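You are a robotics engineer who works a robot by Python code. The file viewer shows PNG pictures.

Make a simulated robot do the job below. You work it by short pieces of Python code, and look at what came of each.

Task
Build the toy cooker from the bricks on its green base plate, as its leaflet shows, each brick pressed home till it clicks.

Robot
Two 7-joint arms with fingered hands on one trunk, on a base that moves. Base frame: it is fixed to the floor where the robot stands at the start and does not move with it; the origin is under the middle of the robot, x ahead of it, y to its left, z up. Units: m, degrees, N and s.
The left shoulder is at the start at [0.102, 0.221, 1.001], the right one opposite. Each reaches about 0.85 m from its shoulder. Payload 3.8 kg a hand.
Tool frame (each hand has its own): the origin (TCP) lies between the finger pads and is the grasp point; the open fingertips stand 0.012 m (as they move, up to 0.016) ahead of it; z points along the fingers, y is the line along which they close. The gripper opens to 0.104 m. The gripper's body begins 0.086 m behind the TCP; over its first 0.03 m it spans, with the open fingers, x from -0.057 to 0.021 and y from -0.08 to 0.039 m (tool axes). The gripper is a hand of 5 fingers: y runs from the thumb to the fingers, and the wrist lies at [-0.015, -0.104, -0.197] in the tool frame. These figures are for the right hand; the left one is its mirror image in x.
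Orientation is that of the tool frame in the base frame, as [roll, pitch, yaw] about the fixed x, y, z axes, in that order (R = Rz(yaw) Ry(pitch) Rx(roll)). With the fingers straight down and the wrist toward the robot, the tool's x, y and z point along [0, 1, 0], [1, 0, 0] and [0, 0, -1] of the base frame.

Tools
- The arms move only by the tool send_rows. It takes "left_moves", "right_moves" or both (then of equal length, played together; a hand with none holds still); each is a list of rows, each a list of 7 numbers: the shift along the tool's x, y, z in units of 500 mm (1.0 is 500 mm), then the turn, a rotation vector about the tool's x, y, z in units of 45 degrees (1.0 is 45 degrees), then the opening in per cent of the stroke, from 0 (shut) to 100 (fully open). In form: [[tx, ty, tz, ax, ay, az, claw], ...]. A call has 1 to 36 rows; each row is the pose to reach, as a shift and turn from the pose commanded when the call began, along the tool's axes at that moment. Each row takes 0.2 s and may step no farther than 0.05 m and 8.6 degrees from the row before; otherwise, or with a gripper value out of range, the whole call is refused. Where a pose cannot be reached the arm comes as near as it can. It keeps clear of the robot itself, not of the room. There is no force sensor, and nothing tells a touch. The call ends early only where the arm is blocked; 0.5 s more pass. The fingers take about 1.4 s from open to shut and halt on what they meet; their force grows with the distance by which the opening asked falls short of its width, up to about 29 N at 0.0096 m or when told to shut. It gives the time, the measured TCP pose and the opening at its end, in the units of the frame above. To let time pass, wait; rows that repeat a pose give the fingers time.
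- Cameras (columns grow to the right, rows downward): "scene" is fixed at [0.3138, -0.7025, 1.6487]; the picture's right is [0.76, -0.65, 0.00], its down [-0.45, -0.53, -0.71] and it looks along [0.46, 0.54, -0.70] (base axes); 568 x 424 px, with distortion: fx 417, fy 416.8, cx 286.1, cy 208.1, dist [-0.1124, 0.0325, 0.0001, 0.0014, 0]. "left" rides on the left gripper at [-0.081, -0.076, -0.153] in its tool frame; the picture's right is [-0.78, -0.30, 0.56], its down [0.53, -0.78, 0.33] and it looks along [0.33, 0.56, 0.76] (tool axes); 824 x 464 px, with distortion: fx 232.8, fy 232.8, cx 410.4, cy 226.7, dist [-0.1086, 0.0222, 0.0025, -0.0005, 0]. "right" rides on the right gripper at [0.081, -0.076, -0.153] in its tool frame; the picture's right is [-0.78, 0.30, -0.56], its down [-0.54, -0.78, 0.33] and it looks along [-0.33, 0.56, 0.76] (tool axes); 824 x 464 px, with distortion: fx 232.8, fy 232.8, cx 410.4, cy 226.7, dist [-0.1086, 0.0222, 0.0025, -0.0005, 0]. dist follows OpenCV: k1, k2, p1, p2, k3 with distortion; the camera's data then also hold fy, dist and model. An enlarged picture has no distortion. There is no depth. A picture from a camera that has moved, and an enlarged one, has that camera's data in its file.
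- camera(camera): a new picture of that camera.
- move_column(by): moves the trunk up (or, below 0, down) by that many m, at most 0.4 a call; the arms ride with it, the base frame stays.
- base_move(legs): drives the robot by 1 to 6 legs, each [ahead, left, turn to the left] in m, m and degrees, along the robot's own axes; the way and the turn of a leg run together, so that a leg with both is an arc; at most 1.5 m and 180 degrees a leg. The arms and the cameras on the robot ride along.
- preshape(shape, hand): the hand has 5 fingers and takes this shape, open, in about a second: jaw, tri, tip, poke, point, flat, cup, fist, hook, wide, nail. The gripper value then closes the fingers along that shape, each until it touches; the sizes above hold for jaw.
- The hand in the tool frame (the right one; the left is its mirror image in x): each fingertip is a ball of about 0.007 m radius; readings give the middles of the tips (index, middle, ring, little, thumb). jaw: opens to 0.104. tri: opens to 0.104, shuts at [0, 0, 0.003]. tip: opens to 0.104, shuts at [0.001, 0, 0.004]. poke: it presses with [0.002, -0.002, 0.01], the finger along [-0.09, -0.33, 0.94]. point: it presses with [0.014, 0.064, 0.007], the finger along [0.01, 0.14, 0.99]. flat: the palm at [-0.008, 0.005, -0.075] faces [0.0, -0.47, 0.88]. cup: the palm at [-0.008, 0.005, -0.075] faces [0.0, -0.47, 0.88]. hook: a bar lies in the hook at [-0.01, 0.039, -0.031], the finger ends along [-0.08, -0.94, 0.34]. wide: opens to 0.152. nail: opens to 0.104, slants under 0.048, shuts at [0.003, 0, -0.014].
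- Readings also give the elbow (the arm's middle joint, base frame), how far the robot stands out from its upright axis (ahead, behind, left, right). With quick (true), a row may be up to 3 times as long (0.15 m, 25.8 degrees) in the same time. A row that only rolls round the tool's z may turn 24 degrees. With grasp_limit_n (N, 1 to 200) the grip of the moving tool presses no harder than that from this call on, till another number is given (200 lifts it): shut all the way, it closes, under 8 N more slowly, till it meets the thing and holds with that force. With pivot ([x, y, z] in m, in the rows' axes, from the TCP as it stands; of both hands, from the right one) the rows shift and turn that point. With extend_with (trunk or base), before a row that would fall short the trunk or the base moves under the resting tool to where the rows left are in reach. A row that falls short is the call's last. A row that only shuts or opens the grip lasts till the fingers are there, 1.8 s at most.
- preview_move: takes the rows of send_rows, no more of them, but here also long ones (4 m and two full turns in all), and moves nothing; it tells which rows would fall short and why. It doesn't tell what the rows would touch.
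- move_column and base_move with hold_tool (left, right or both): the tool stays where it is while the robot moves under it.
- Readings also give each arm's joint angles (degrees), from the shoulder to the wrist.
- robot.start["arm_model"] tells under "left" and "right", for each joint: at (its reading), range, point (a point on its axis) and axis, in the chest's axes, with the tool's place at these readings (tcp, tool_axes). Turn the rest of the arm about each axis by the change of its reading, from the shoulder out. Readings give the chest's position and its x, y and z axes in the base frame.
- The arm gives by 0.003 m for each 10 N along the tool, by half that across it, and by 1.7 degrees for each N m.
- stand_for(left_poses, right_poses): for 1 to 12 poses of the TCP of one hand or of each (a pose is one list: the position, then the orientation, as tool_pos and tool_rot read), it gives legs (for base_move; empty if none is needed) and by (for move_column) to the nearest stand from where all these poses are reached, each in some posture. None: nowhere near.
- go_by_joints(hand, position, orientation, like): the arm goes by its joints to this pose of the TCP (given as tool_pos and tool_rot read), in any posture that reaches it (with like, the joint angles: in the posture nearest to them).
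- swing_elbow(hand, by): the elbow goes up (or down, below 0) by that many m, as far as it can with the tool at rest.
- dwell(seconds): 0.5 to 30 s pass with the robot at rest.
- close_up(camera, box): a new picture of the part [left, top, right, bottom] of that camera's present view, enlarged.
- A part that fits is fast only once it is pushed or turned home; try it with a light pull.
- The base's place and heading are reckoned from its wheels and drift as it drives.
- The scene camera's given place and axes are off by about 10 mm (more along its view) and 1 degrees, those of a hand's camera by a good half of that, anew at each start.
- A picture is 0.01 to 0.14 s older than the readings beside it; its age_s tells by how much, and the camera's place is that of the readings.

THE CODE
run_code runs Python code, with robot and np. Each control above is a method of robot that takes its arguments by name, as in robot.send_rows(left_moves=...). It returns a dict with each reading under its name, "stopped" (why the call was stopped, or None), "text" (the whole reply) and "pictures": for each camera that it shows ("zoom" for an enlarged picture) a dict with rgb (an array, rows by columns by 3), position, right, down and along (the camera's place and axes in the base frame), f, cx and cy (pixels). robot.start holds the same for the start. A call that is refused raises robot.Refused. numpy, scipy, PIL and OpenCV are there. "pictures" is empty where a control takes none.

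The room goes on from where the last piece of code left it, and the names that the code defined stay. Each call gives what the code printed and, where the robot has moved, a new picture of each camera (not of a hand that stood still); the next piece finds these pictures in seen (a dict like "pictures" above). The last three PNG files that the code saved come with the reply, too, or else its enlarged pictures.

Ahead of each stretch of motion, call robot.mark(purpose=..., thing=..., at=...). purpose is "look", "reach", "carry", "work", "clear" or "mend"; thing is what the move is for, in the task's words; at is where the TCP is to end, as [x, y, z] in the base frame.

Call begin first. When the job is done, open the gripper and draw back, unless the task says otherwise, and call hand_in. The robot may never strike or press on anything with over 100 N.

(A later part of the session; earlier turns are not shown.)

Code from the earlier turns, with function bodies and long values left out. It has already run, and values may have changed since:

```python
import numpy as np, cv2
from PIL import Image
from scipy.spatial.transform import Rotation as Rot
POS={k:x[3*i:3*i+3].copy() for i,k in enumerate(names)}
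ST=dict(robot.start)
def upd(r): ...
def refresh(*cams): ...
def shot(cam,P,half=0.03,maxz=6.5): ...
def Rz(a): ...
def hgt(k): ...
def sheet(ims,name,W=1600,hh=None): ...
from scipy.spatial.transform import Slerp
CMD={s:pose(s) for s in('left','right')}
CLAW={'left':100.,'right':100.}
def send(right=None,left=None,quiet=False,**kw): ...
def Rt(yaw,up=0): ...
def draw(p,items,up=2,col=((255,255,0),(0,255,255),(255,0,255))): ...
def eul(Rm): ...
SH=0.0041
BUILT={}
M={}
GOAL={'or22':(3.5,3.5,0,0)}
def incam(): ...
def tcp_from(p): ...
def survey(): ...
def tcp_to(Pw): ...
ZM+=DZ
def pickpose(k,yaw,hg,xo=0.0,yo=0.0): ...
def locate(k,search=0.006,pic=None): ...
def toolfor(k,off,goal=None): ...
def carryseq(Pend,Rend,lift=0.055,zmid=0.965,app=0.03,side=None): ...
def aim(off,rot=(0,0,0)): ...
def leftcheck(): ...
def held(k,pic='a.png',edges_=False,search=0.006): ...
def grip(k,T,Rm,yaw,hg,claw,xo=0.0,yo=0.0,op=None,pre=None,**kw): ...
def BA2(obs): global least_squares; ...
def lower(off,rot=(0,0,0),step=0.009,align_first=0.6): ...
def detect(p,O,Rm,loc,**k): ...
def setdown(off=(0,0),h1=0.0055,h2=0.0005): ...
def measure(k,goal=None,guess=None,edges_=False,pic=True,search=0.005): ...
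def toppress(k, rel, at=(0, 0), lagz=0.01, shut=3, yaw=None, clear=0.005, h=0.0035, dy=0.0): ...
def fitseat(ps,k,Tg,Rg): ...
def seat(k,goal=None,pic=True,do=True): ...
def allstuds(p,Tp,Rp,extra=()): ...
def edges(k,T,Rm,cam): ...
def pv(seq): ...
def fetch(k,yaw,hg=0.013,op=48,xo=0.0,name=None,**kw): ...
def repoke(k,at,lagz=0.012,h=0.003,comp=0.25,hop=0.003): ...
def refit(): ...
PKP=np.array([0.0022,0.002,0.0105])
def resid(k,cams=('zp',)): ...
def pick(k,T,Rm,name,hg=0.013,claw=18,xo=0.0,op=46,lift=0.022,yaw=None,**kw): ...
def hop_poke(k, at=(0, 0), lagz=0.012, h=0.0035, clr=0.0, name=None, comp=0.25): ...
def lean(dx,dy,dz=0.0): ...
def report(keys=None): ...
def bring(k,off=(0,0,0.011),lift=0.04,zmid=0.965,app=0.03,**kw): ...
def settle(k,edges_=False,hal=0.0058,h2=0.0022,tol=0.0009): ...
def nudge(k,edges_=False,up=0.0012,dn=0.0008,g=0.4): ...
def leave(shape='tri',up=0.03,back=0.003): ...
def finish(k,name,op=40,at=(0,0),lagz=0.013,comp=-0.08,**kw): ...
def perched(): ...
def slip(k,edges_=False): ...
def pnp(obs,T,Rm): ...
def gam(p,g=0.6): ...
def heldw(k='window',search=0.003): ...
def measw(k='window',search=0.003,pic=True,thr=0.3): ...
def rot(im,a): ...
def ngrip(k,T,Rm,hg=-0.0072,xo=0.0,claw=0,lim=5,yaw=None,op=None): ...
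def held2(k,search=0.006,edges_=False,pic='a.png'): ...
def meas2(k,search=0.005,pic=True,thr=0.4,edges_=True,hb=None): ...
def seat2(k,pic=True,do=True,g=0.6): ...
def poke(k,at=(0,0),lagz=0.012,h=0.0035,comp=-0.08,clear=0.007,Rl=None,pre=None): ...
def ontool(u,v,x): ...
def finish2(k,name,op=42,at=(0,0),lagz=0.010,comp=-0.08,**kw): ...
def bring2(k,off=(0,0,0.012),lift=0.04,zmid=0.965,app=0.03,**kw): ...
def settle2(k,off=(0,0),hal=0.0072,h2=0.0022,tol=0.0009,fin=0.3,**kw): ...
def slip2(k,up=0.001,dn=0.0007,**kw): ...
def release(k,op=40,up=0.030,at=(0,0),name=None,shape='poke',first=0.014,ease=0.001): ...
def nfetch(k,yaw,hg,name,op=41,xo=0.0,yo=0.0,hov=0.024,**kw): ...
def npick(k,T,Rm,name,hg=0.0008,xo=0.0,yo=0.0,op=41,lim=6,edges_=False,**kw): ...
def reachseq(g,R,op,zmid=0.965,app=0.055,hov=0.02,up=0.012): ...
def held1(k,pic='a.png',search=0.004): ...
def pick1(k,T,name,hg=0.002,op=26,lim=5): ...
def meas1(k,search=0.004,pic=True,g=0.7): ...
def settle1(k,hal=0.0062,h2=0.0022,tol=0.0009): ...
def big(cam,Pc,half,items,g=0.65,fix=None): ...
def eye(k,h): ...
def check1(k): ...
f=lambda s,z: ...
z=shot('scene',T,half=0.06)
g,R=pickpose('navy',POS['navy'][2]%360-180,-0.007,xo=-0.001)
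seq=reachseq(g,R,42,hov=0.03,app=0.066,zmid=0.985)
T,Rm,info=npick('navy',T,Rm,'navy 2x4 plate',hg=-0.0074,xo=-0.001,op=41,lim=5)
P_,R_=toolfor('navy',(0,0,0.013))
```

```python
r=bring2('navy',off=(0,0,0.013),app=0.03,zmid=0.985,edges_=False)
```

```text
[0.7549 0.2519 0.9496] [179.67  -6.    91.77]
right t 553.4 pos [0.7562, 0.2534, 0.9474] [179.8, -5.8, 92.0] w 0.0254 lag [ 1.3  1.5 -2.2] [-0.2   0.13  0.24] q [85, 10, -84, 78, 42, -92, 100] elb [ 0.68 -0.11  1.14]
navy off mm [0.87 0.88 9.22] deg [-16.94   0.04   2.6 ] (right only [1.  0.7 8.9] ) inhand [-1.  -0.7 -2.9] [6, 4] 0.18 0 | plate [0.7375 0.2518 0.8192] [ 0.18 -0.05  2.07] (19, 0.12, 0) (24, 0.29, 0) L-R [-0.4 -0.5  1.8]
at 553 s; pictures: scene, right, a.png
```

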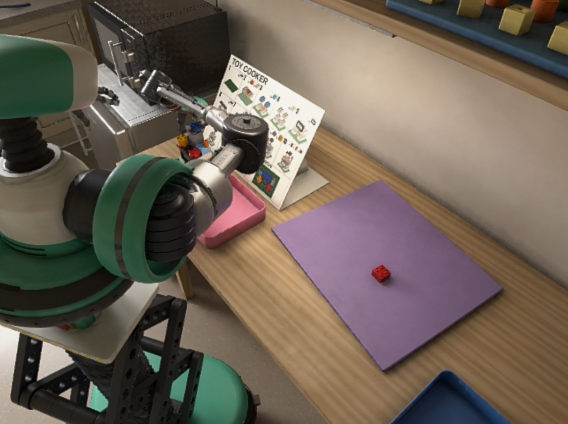

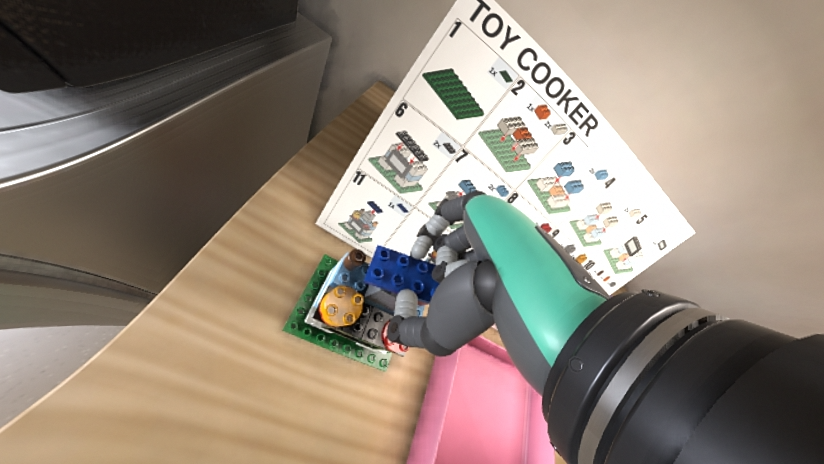

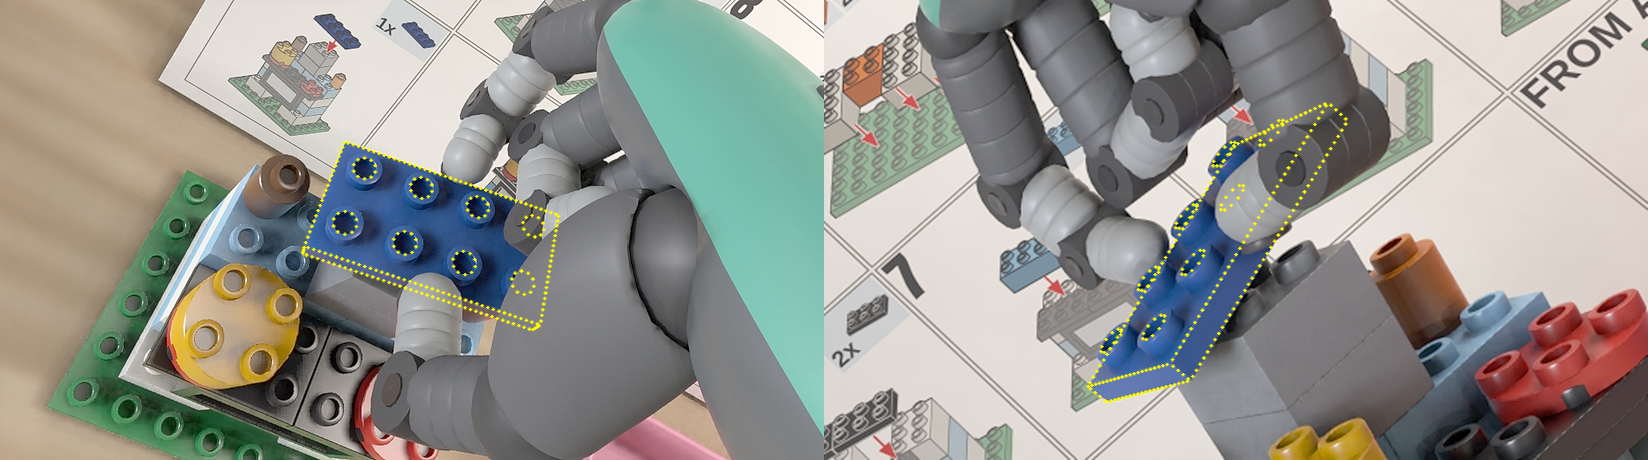

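```python
Pw,Rw=M['tcp'];Tn=Pw+Rw@M['inh'][0];Rn=Rw@M['inh'][1]
Tg,Rg=M['Tg'],M['Rg']
piv=Tn+Rn@[0,0,0.0078]
print('pivot-slot',np.round((piv-Tg)*1e3,1),'in tool',np.round(Rw.T@(piv-Pw)*1e3,1))
rv=Rot.from_matrix(Rg@Rn.T).as_rotvec();print(np.degrees(rv))
dR=Rot.from_rotvec(rv*[0.7,1,1]).as_matrix()
Pc,Rc=CMD['right'];pc=piv+(Pc-Pw)
tgt=pc+(Tg+[0,0,0.0078+0.0050]-piv)
seq=[]
for s,sz in((0.5,0.15),(1,0.6),(1,1)):
    d=Rot.from_rotvec(rv*[0.7,1,1]*s).as_matrix()
    p=np.r_[(pc+(tgt-pc)*s)[:2],pc[2]+(tgt[2]-pc[2])*sz]
    seq.append((p+d@(Pc-pc),d@Rc,0))
for s in seq: print(np.round(s[0],4),eul(s[1]))
pv(seq)
```

```text
pivot-slot [ 0.7  3.1 16.7] in tool [  2.   -0.7 -10.1]
[16.93247438  0.58545192 -2.58605697]
[0.7545 0.2514 0.9489] [179.85 -11.93  90.45]
[0.7541 0.2509 0.9473] [-179.82  -17.85   89.07]
[0.7541 0.2509 0.9457] [-179.82  -17.85   89.07]
at 553 s; pictures: scene
```

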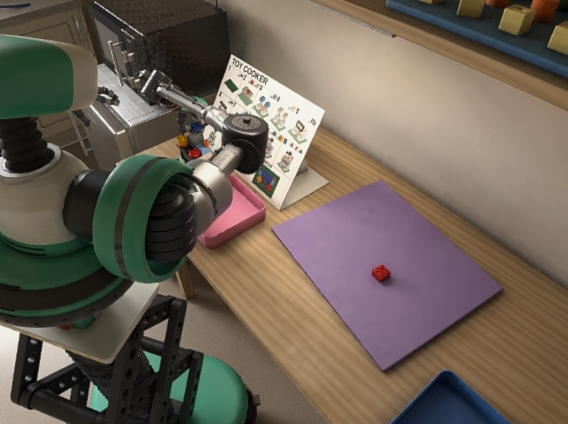

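```python
robot.mark(purpose='carry',thing='navy 2x4 plate',at=seq[-1][0].tolist())
send(right=seq)
# expected plate pose in hand is the old one; measure again
meas2('navy',edges_=False)
```

```text
right t 554.3 pos [0.755, 0.2508, 0.9454] [-179.8, -17.7, 89.1] w 0.0254 lag [ 0.9 -0.1 -0.3] [-0.15  0.03  0.04] q [82, 17, -83, 88, 37, -87, 111] elb [ 0.7  -0.15  1.12]
navy off mm [-0.05 -1.89  5.62] deg [-5.35  0.21  0.05] (right only [ 0.3 -2.   5. ] ) inhand [-1.  -0.7 -2.9] [6, 5] 0.22 0 | plate [0.7384 0.2514 0.8204] [ 0.16 -0.16  2.09] (19, 0.15, 0) (22, 0.22, 0) L-R [-1.  -0.4  0.5]
at 554 s; pictures: scene, right, a.png
```

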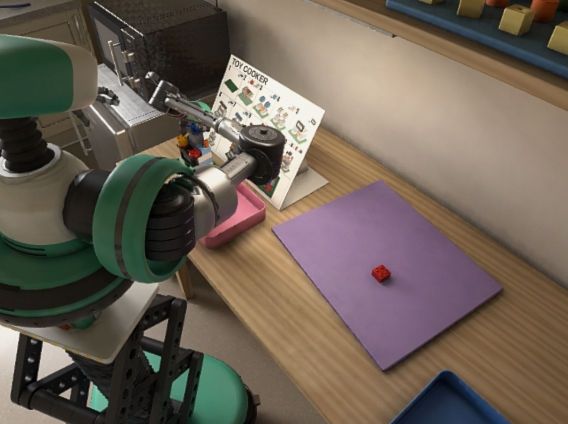

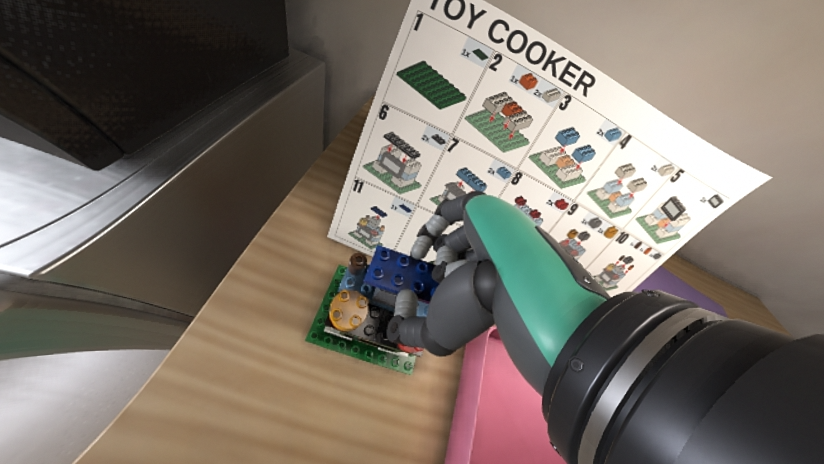

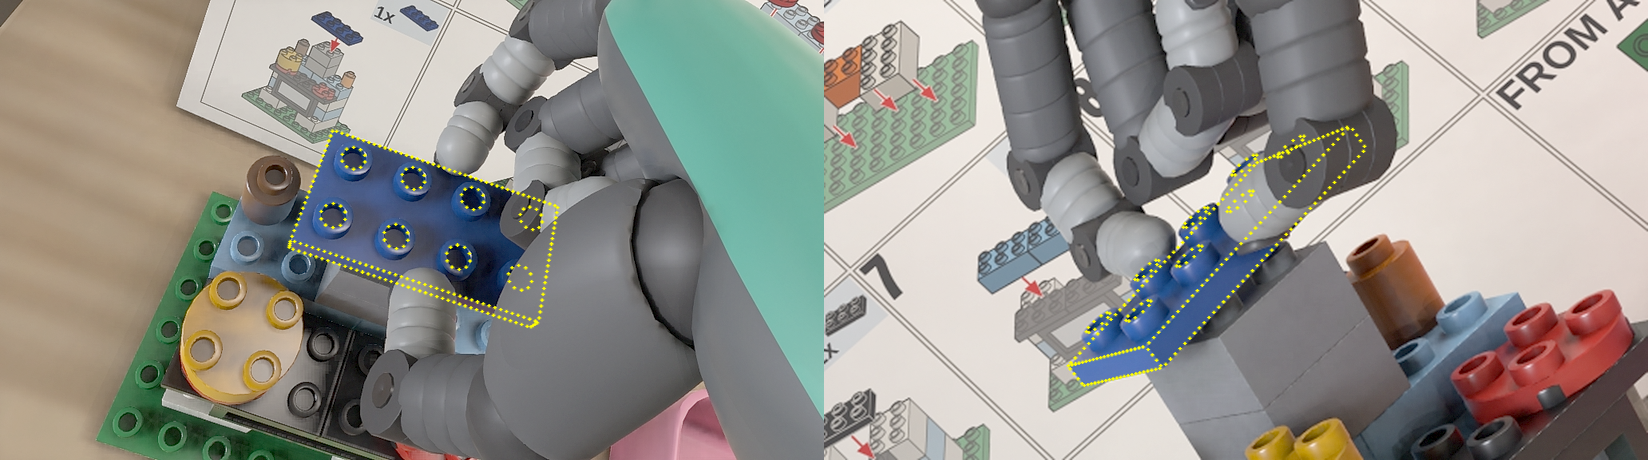

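```python
P1,R1=aim([0,0,0.0055],rot=M['a']*0.2);pv([(P1,R1,0)]);print(eul(R1))
settle2('navy',hal=0.0055,h2=0.0024,edges_=False)
print(perched())
```

```text
[-179.76  -22.14   89.02]
navy off mm [-0.11  1.16  5.16] deg [-0.35 -0.05 -2.02] (right only [0.1 1.1 4.7] ) inhand [-0.4 -0.6 -2.7] [6, 4] 0.37 0 | plate [0.7377 0.2503 0.8207] [ 0.21 -0.16  2.09] (15, 0.16, 0) (21, 0.21, 0) L-R [-0.5  0.7  0.3]
navy off mm [ 0.94 -0.89  4.67] deg [-0.39 -0.09 -1.97] (right only [ 1.3 -0.9  4.1] ) inhand [-0.3 -0.6 -2.8] [6, 4] 0.25 0 | plate [0.7376 0.2502 0.8206] [ 0.16 -0.1   1.98] (15, 0.14, 0) (21, 0.24, 0) L-R [-0.2  0.7  0.4]
right t 556.1 pos [0.7537, 0.2525, 0.9419] [-179.6, -22.2, 90.5] w 0.0248 lag [ 0.5 -0.2 -1.6] [-0.21  0.09  0.04] q [80, 20, -83, 91, 35, -83, 113] elb [ 0.7  -0.16  1.12]
navy off mm [0.03 0.3  3.4 ] deg [ 0.04 -0.09 -0.14] (right only [0.3 0.2 2.8] ) inhand [-0.3 -0.7 -2.8] [6, 4] 0.31 0 | plate [0.7376 0.2519 0.8202] [ 0.25 -0.07  2.13] (15, 0.17, 0) (22, 0.29, 0) L-R [-0.8 -0.6  0.9]
True
at 556 s; pictures: scene, right, a.png
```

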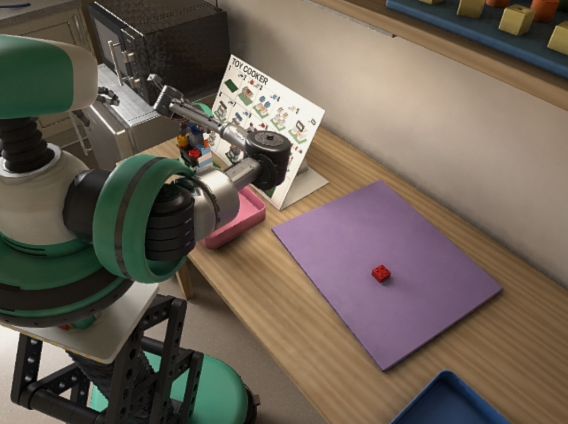

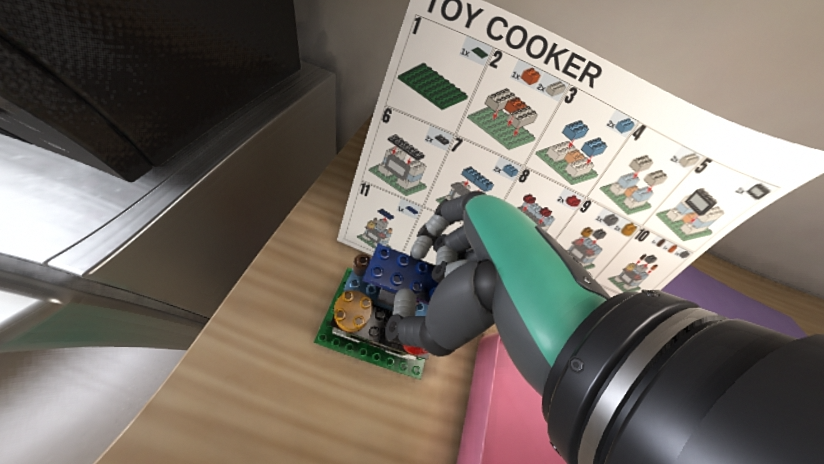

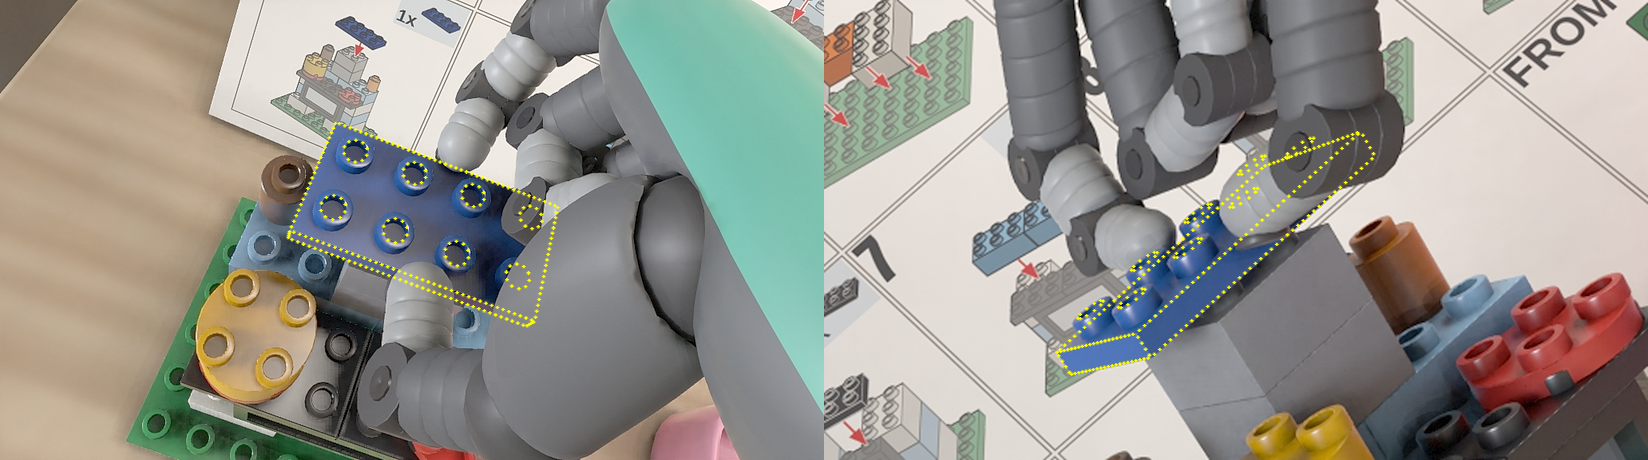

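```python
k='navy';Pc,Rc=CMD['right'];Rl=Rt(91)
top=tcp_to(M['Tg']+[0,0,hgt(k)]-Rl@PKP)
Pe=np.r_[top[:2],max(Pc[2]+0.035,top[2]+0.0035+SH+0.008)]
robot.mark(purpose='work',thing='navy 2x4 plate',at=top.tolist())
S=Slerp([0,1],Rot.from_matrix([Rc,Rl]));Pr=Pc+[0,0,0.0008];op=41
f=lambda s,dz:(np.r_[Pc[:2]*(1-s)+Pe[:2]*s,Pc[2]+dz],S(s).as_matrix(),op)
seq=[(Pr,Rc,0),(Pr,Rc,op),(Pr+[0,0,0.007],Rc,op),f(0.3,0.018),f(0.66,0.029),(Pe,Rl,op)]
pv(seq);send(right=seq)
upd(robot.preshape(shape='poke',hand='right'));CLAW['right']=100.
d,a=seat2(k)
```

```text
right t 558.7 pos [0.7519, 0.2478, 0.9775] [-180.0, 0.2, 91.1] w 0.0439 lag [ 1.3 -1.  -1. ] [-0.2 -0.   0.1] q [90, 6, -84, 74, 46, -98, 96] elb [ 0.68 -0.1   1.16]
navy SEAT off mm [0.11 0.08 3.2 ] deg [ 0.3  -0.04  0.03] [4, 4] 214 tcp-slot [-1.9 -1.9 35.5] plate [0.7376 0.2506 0.8191] [ 0.19 -0.03  1.83] (23, 0.17, 0) (23, 0.23, 0) L-R [-1.   0.2  1.9]
at 560 s; pictures: scene, right, a.png
```

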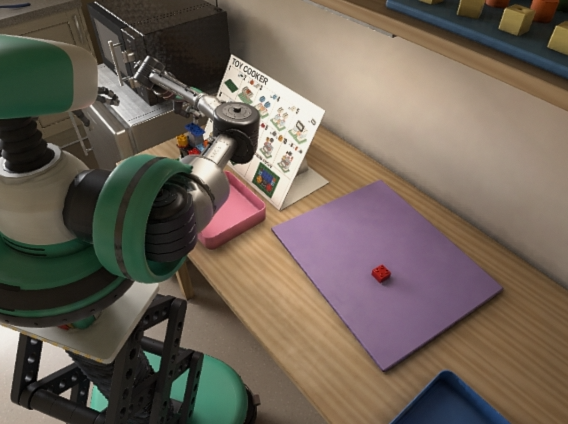

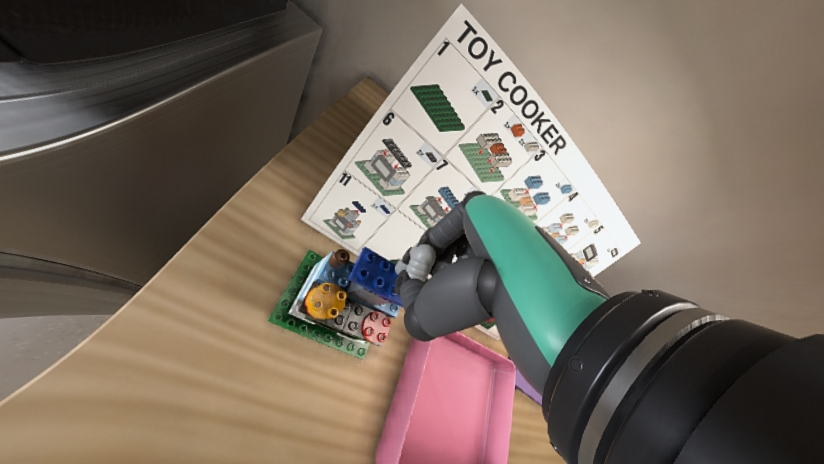

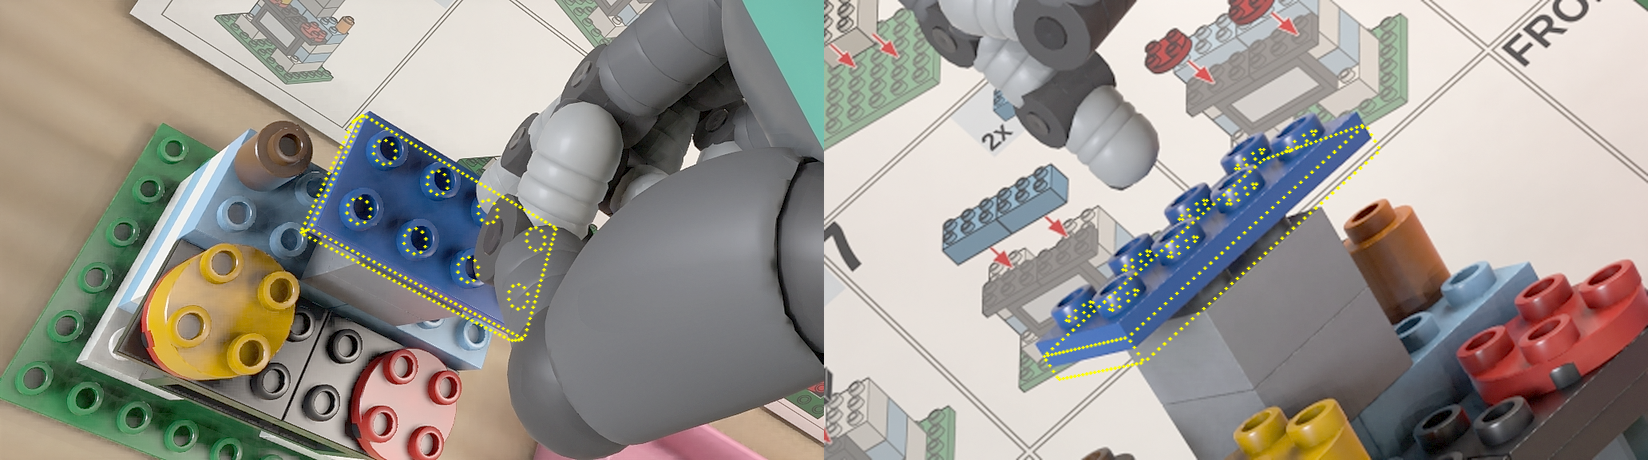

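```python
r=poke('navy',lagz=0.0105,comp=-0.08);print(r['right_fingertips'][0])
seat2('navy')
```

```text
right t 561.6 pos [0.7539, 0.2489, 0.9575] [179.6, -0.5, 90.8] w 0.0002 lag [2.6 0.2 8.2] [ 0.51 -0.39 -0.2 ] q [88, 6, -85, 73, 44, -97, 97] elb [ 0.68 -0.1   1.15]
[0.0039, -0.0028, 0.0019]
navy SEAT off mm [ 0.12  0.09 -0.53] deg [-0.24 -0.12  0.04] [4, 5] 201 tcp-slot [-0.2 -2.4 16. ] plate [0.7373 0.2511 0.8189] [ 0.13 -0.05  1.83] (22, 0.15, 0) (23, 0.24, 0) L-R [0.5 0.4 0.9]
at 562 s; pictures: scene, right, a.png
```

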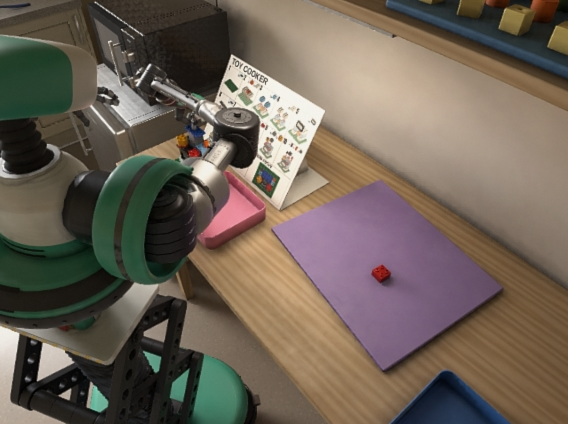

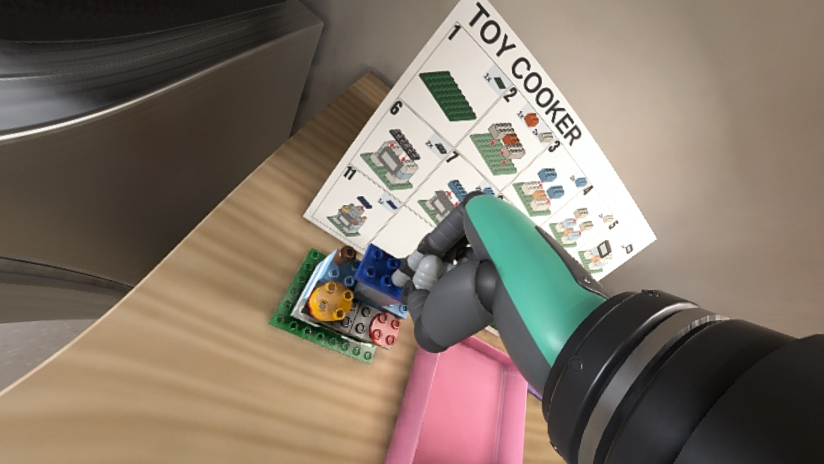

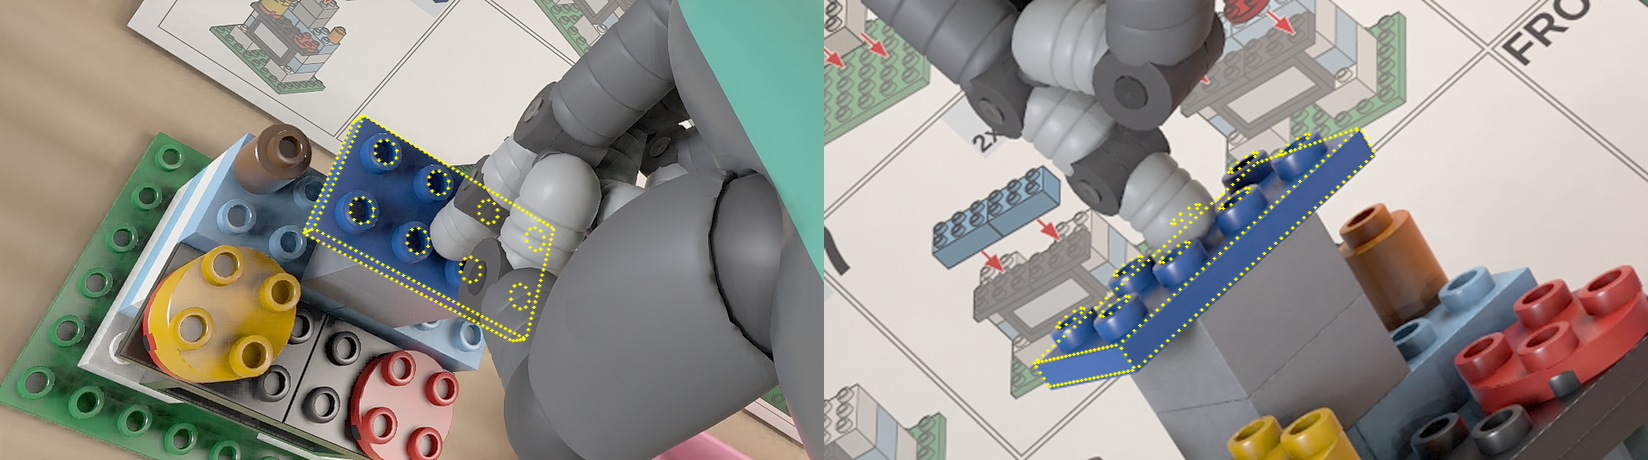

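```python
BUILT['navy']=GOAL['navy']
Pu,Ru=M['unload'];c=CLAW['right'];Pu=Pu-Ru[:,1]*[1,1,0]*0.002
E=np.array([0.70,0.10,1.03])
robot.mark(purpose='clear',thing='toy cooker',at=E.tolist())
seq=[(Pu,Ru,c),(Pu+[0,0,0.014],Ru,c),(Pu+[-0.004,-0.010,0.038],Ru,c),(Pu+[-0.016,-0.045,0.056],Ru,c),(Pu+[-0.030,-0.087,0.066],Ru,c),(Pu+[-0.044,-0.127,0.070],Ru,c),(E,Ru,c)]
pv(seq);send(right=seq)
upd(robot.preshape(shape='jaw',hand='right'));CLAW['right']=100.
print(ST['right_width'],ST['left_width'],ST['left_shape'])
seat2('navy');report()
```

```text
right t 563.5 pos [0.7017, 0.0995, 1.0289] [179.8, -0.2, 90.9] w 0.0002 lag [ 1.7 -0.5 -1.1] [ 0.2 -0.2 -0.1] q [107, 32, -94, 117, 65, -103, 113] elb [ 0.72 -0.22  1.24]
0.0939 0.1037 jaw
navy SEAT off mm [ 0.21 -0.04 -0.34] deg [-0.16 -0.37  0.12] [8, 6] 252 tcp-slot [ -55.1 -148.8   88.2] plate [0.7352 0.2511 0.8191] [ 0.04 -0.02  1.88] (37, 0.25, 0) (30, 0.33, 1) L-R [0.8 0.4 1.7]
plate [0.7352 0.251  0.819 ] [ 0.03 -0.01  1.86] (36, 0.25, 0) (29, 0.32, 1) L-R [0.8 0.4 1.8]
zp blackA [[0.3, -0.2], [0.2, -0.2]]
zp blackB [[0.1, -0.1], [0.1, -0.1]]
zp blueD [[0.0, -0.0], [0.2, 0.1]]
zp blueA [[-0.0, 0.1], [-0.0, 0.1]]
zp redB [[-0.0, -0.1], [-0.1, -0.1], [-0.1, -0.1], [-0.0, -0.1]]
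zp yellow [[0.0, -0.1], [0.0, -0.1], [-0.0, -0.1], [-0.0, -0.1]]
zp navy [[-0.0, -0.1], [-0.1, -0.0], [-0.1, 0.0], [-0.1, 0.0], [-0.0, -0.0], [-0.1, 0.0], [-0.1, 0.0], [-0.0, -0.0]]
zl blackA [[-0.1, -0.2]]
zl blackB [[-0.0, -0.2], [0.2, 0.1]]
zl blueD [[0.1, -0.1], [0.2, -0.3]]
zl redB [[0.0, -0.0], [0.0, -0.1], [0.0, -0.0], [0.2, -0.2]]
zl yellow [[0.0, -0.0], [0.2, -0.2], [0.0, -0.1], [0.0, -0.1]]
zl navy [[-0.3, -0.6], [-0.2, -0.3], [-0.1, 0.1], [-0.0, 0.1], [0.1, 0.2], [-0.0, 0.0], [-0.2, -0.2], [-0.2, -0.3]]
at 565 s; pictures: scene, right, a.png
```

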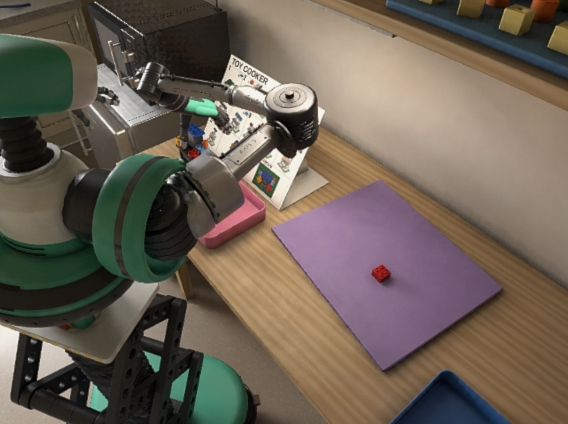

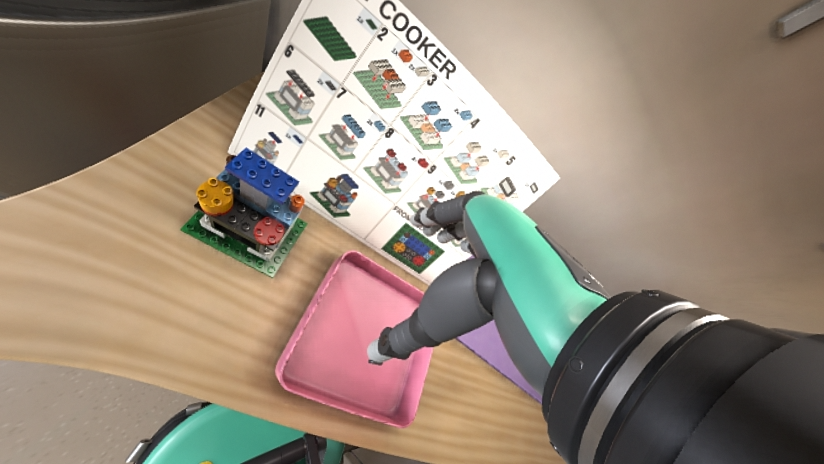

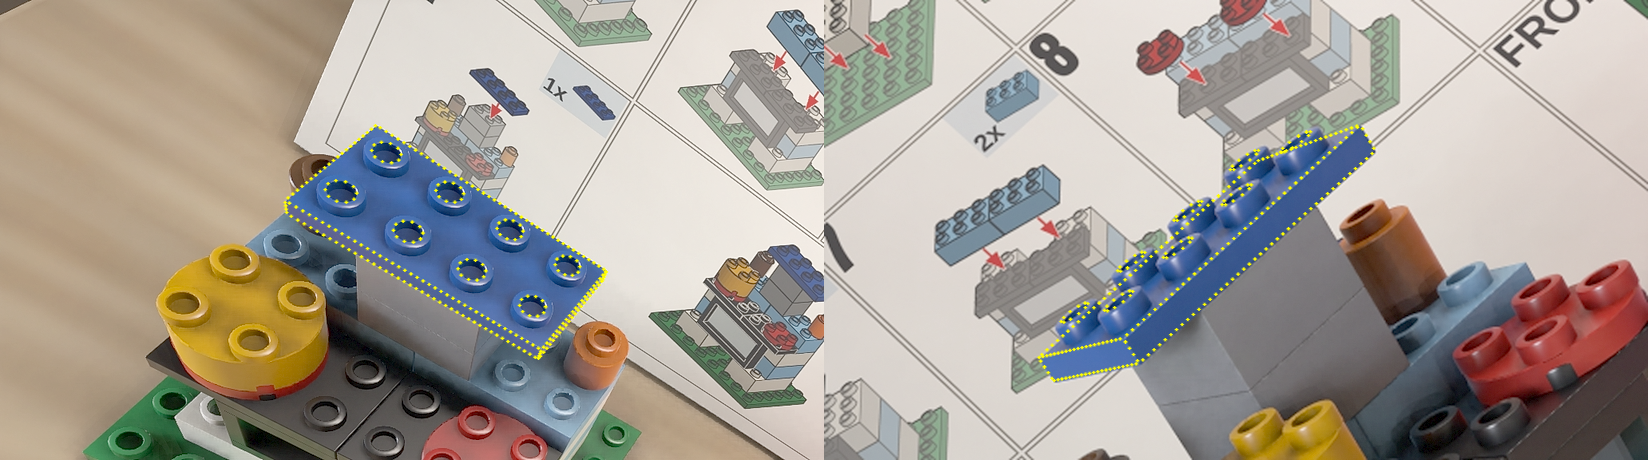

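```python
check1('brown');check1('or11')
def zz(cam,box): return robot.close_up(camera=cam,box=box)['pictures']['zoom']['rgb']
a=zz('right',[165,140,325,290]);b=zz('right',[300,165,370,225]);c_=zz('right',[378,218,450,278])
sheet([a,b],'a.png',W=1700)
d=zz('left',[440,120,600,240]);sheet([d,c_],'b.png',W=1700)
e=zz('left',[470,130,560,215]);Image.fromarray(gam({'rgb':e})['rgb'] if True else e).save('c.png')
```

```text
plate [0.7352 0.251  0.819 ] [ 0.03 -0.02  1.86] (36, 0.24, 0) (29, 0.31, 1) L-R [0.9 0.4 1.7]
brown off mm [ 0.1  -0.13 -0.23] deg [ 0.96  0.67 -0.  ] inhand [190.   60.6 126.2] {'ns': [1], 'rs': 0.84, 'ne': 43, 'sd': [0.06, 0.14, 0.04, 0.46, 0.22, 0.1]} | plate [0.7352 0.251  0.819 ] [ 0.03 -0.02  1.86] (36, 0.24, 0) (30, 0.35, 1) L-R [0.9 0.4 1.7]
plate [0.7352 0.251  0.819 ] [ 0.03 -0.02  1.86] (36, 0.24, 0) (30, 0.38, 1) L-R [0.9 0.4 1.7]
or11 off mm [ 0.13  0.   -0.19] deg [ 0.   -0.38 -0.01] inhand [110.2  61.8 126.4] {'ns': [1, 1], 'rs': 1.06, 'ne': 24, 'sd': [0.12, 0.07, 0.06, 0.26, 0.39, 0.1]} | plate [0.7352 0.251  0.819 ] [ 0.03 -0.02  1.86] (36, 0.23, 0) (30, 0.34, 0) L-R [0.8 0.4 1.8]
at 565 s; pictures: a.png, b.png, c.png
```

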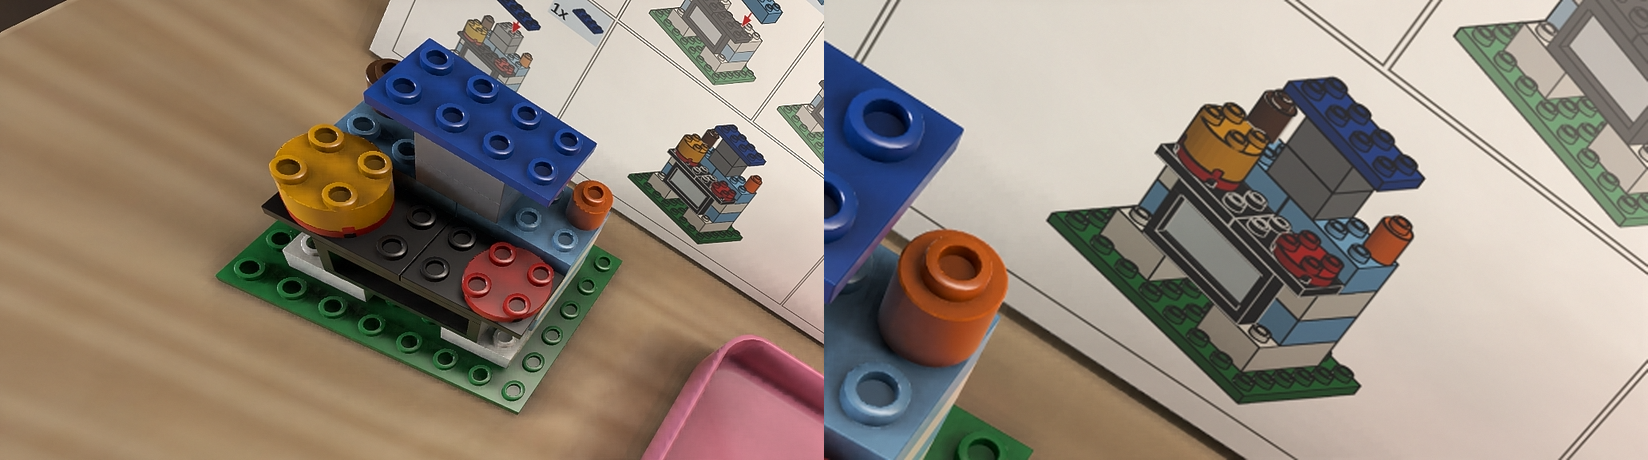

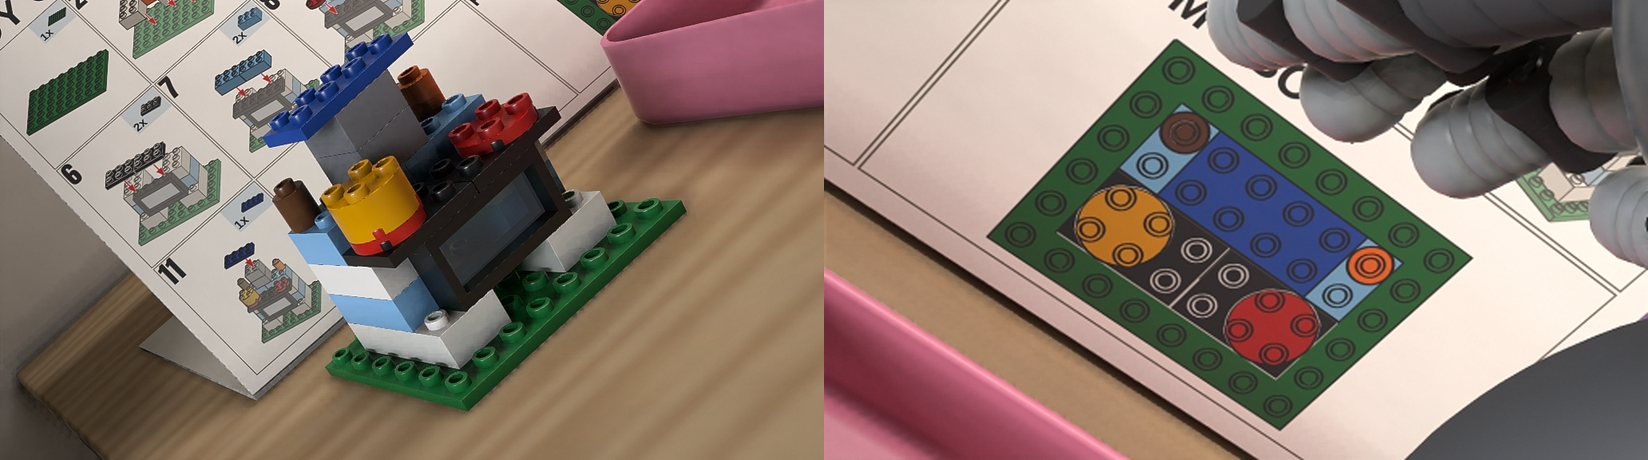

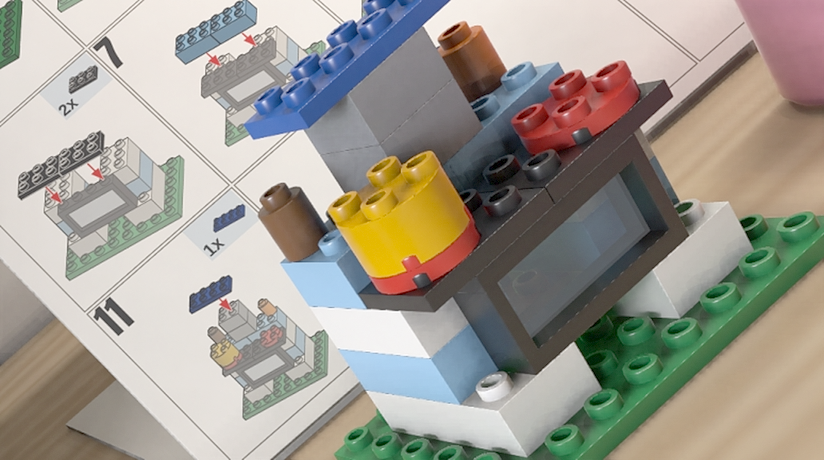

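Request:
hand_in()

```text
Handed in.
```

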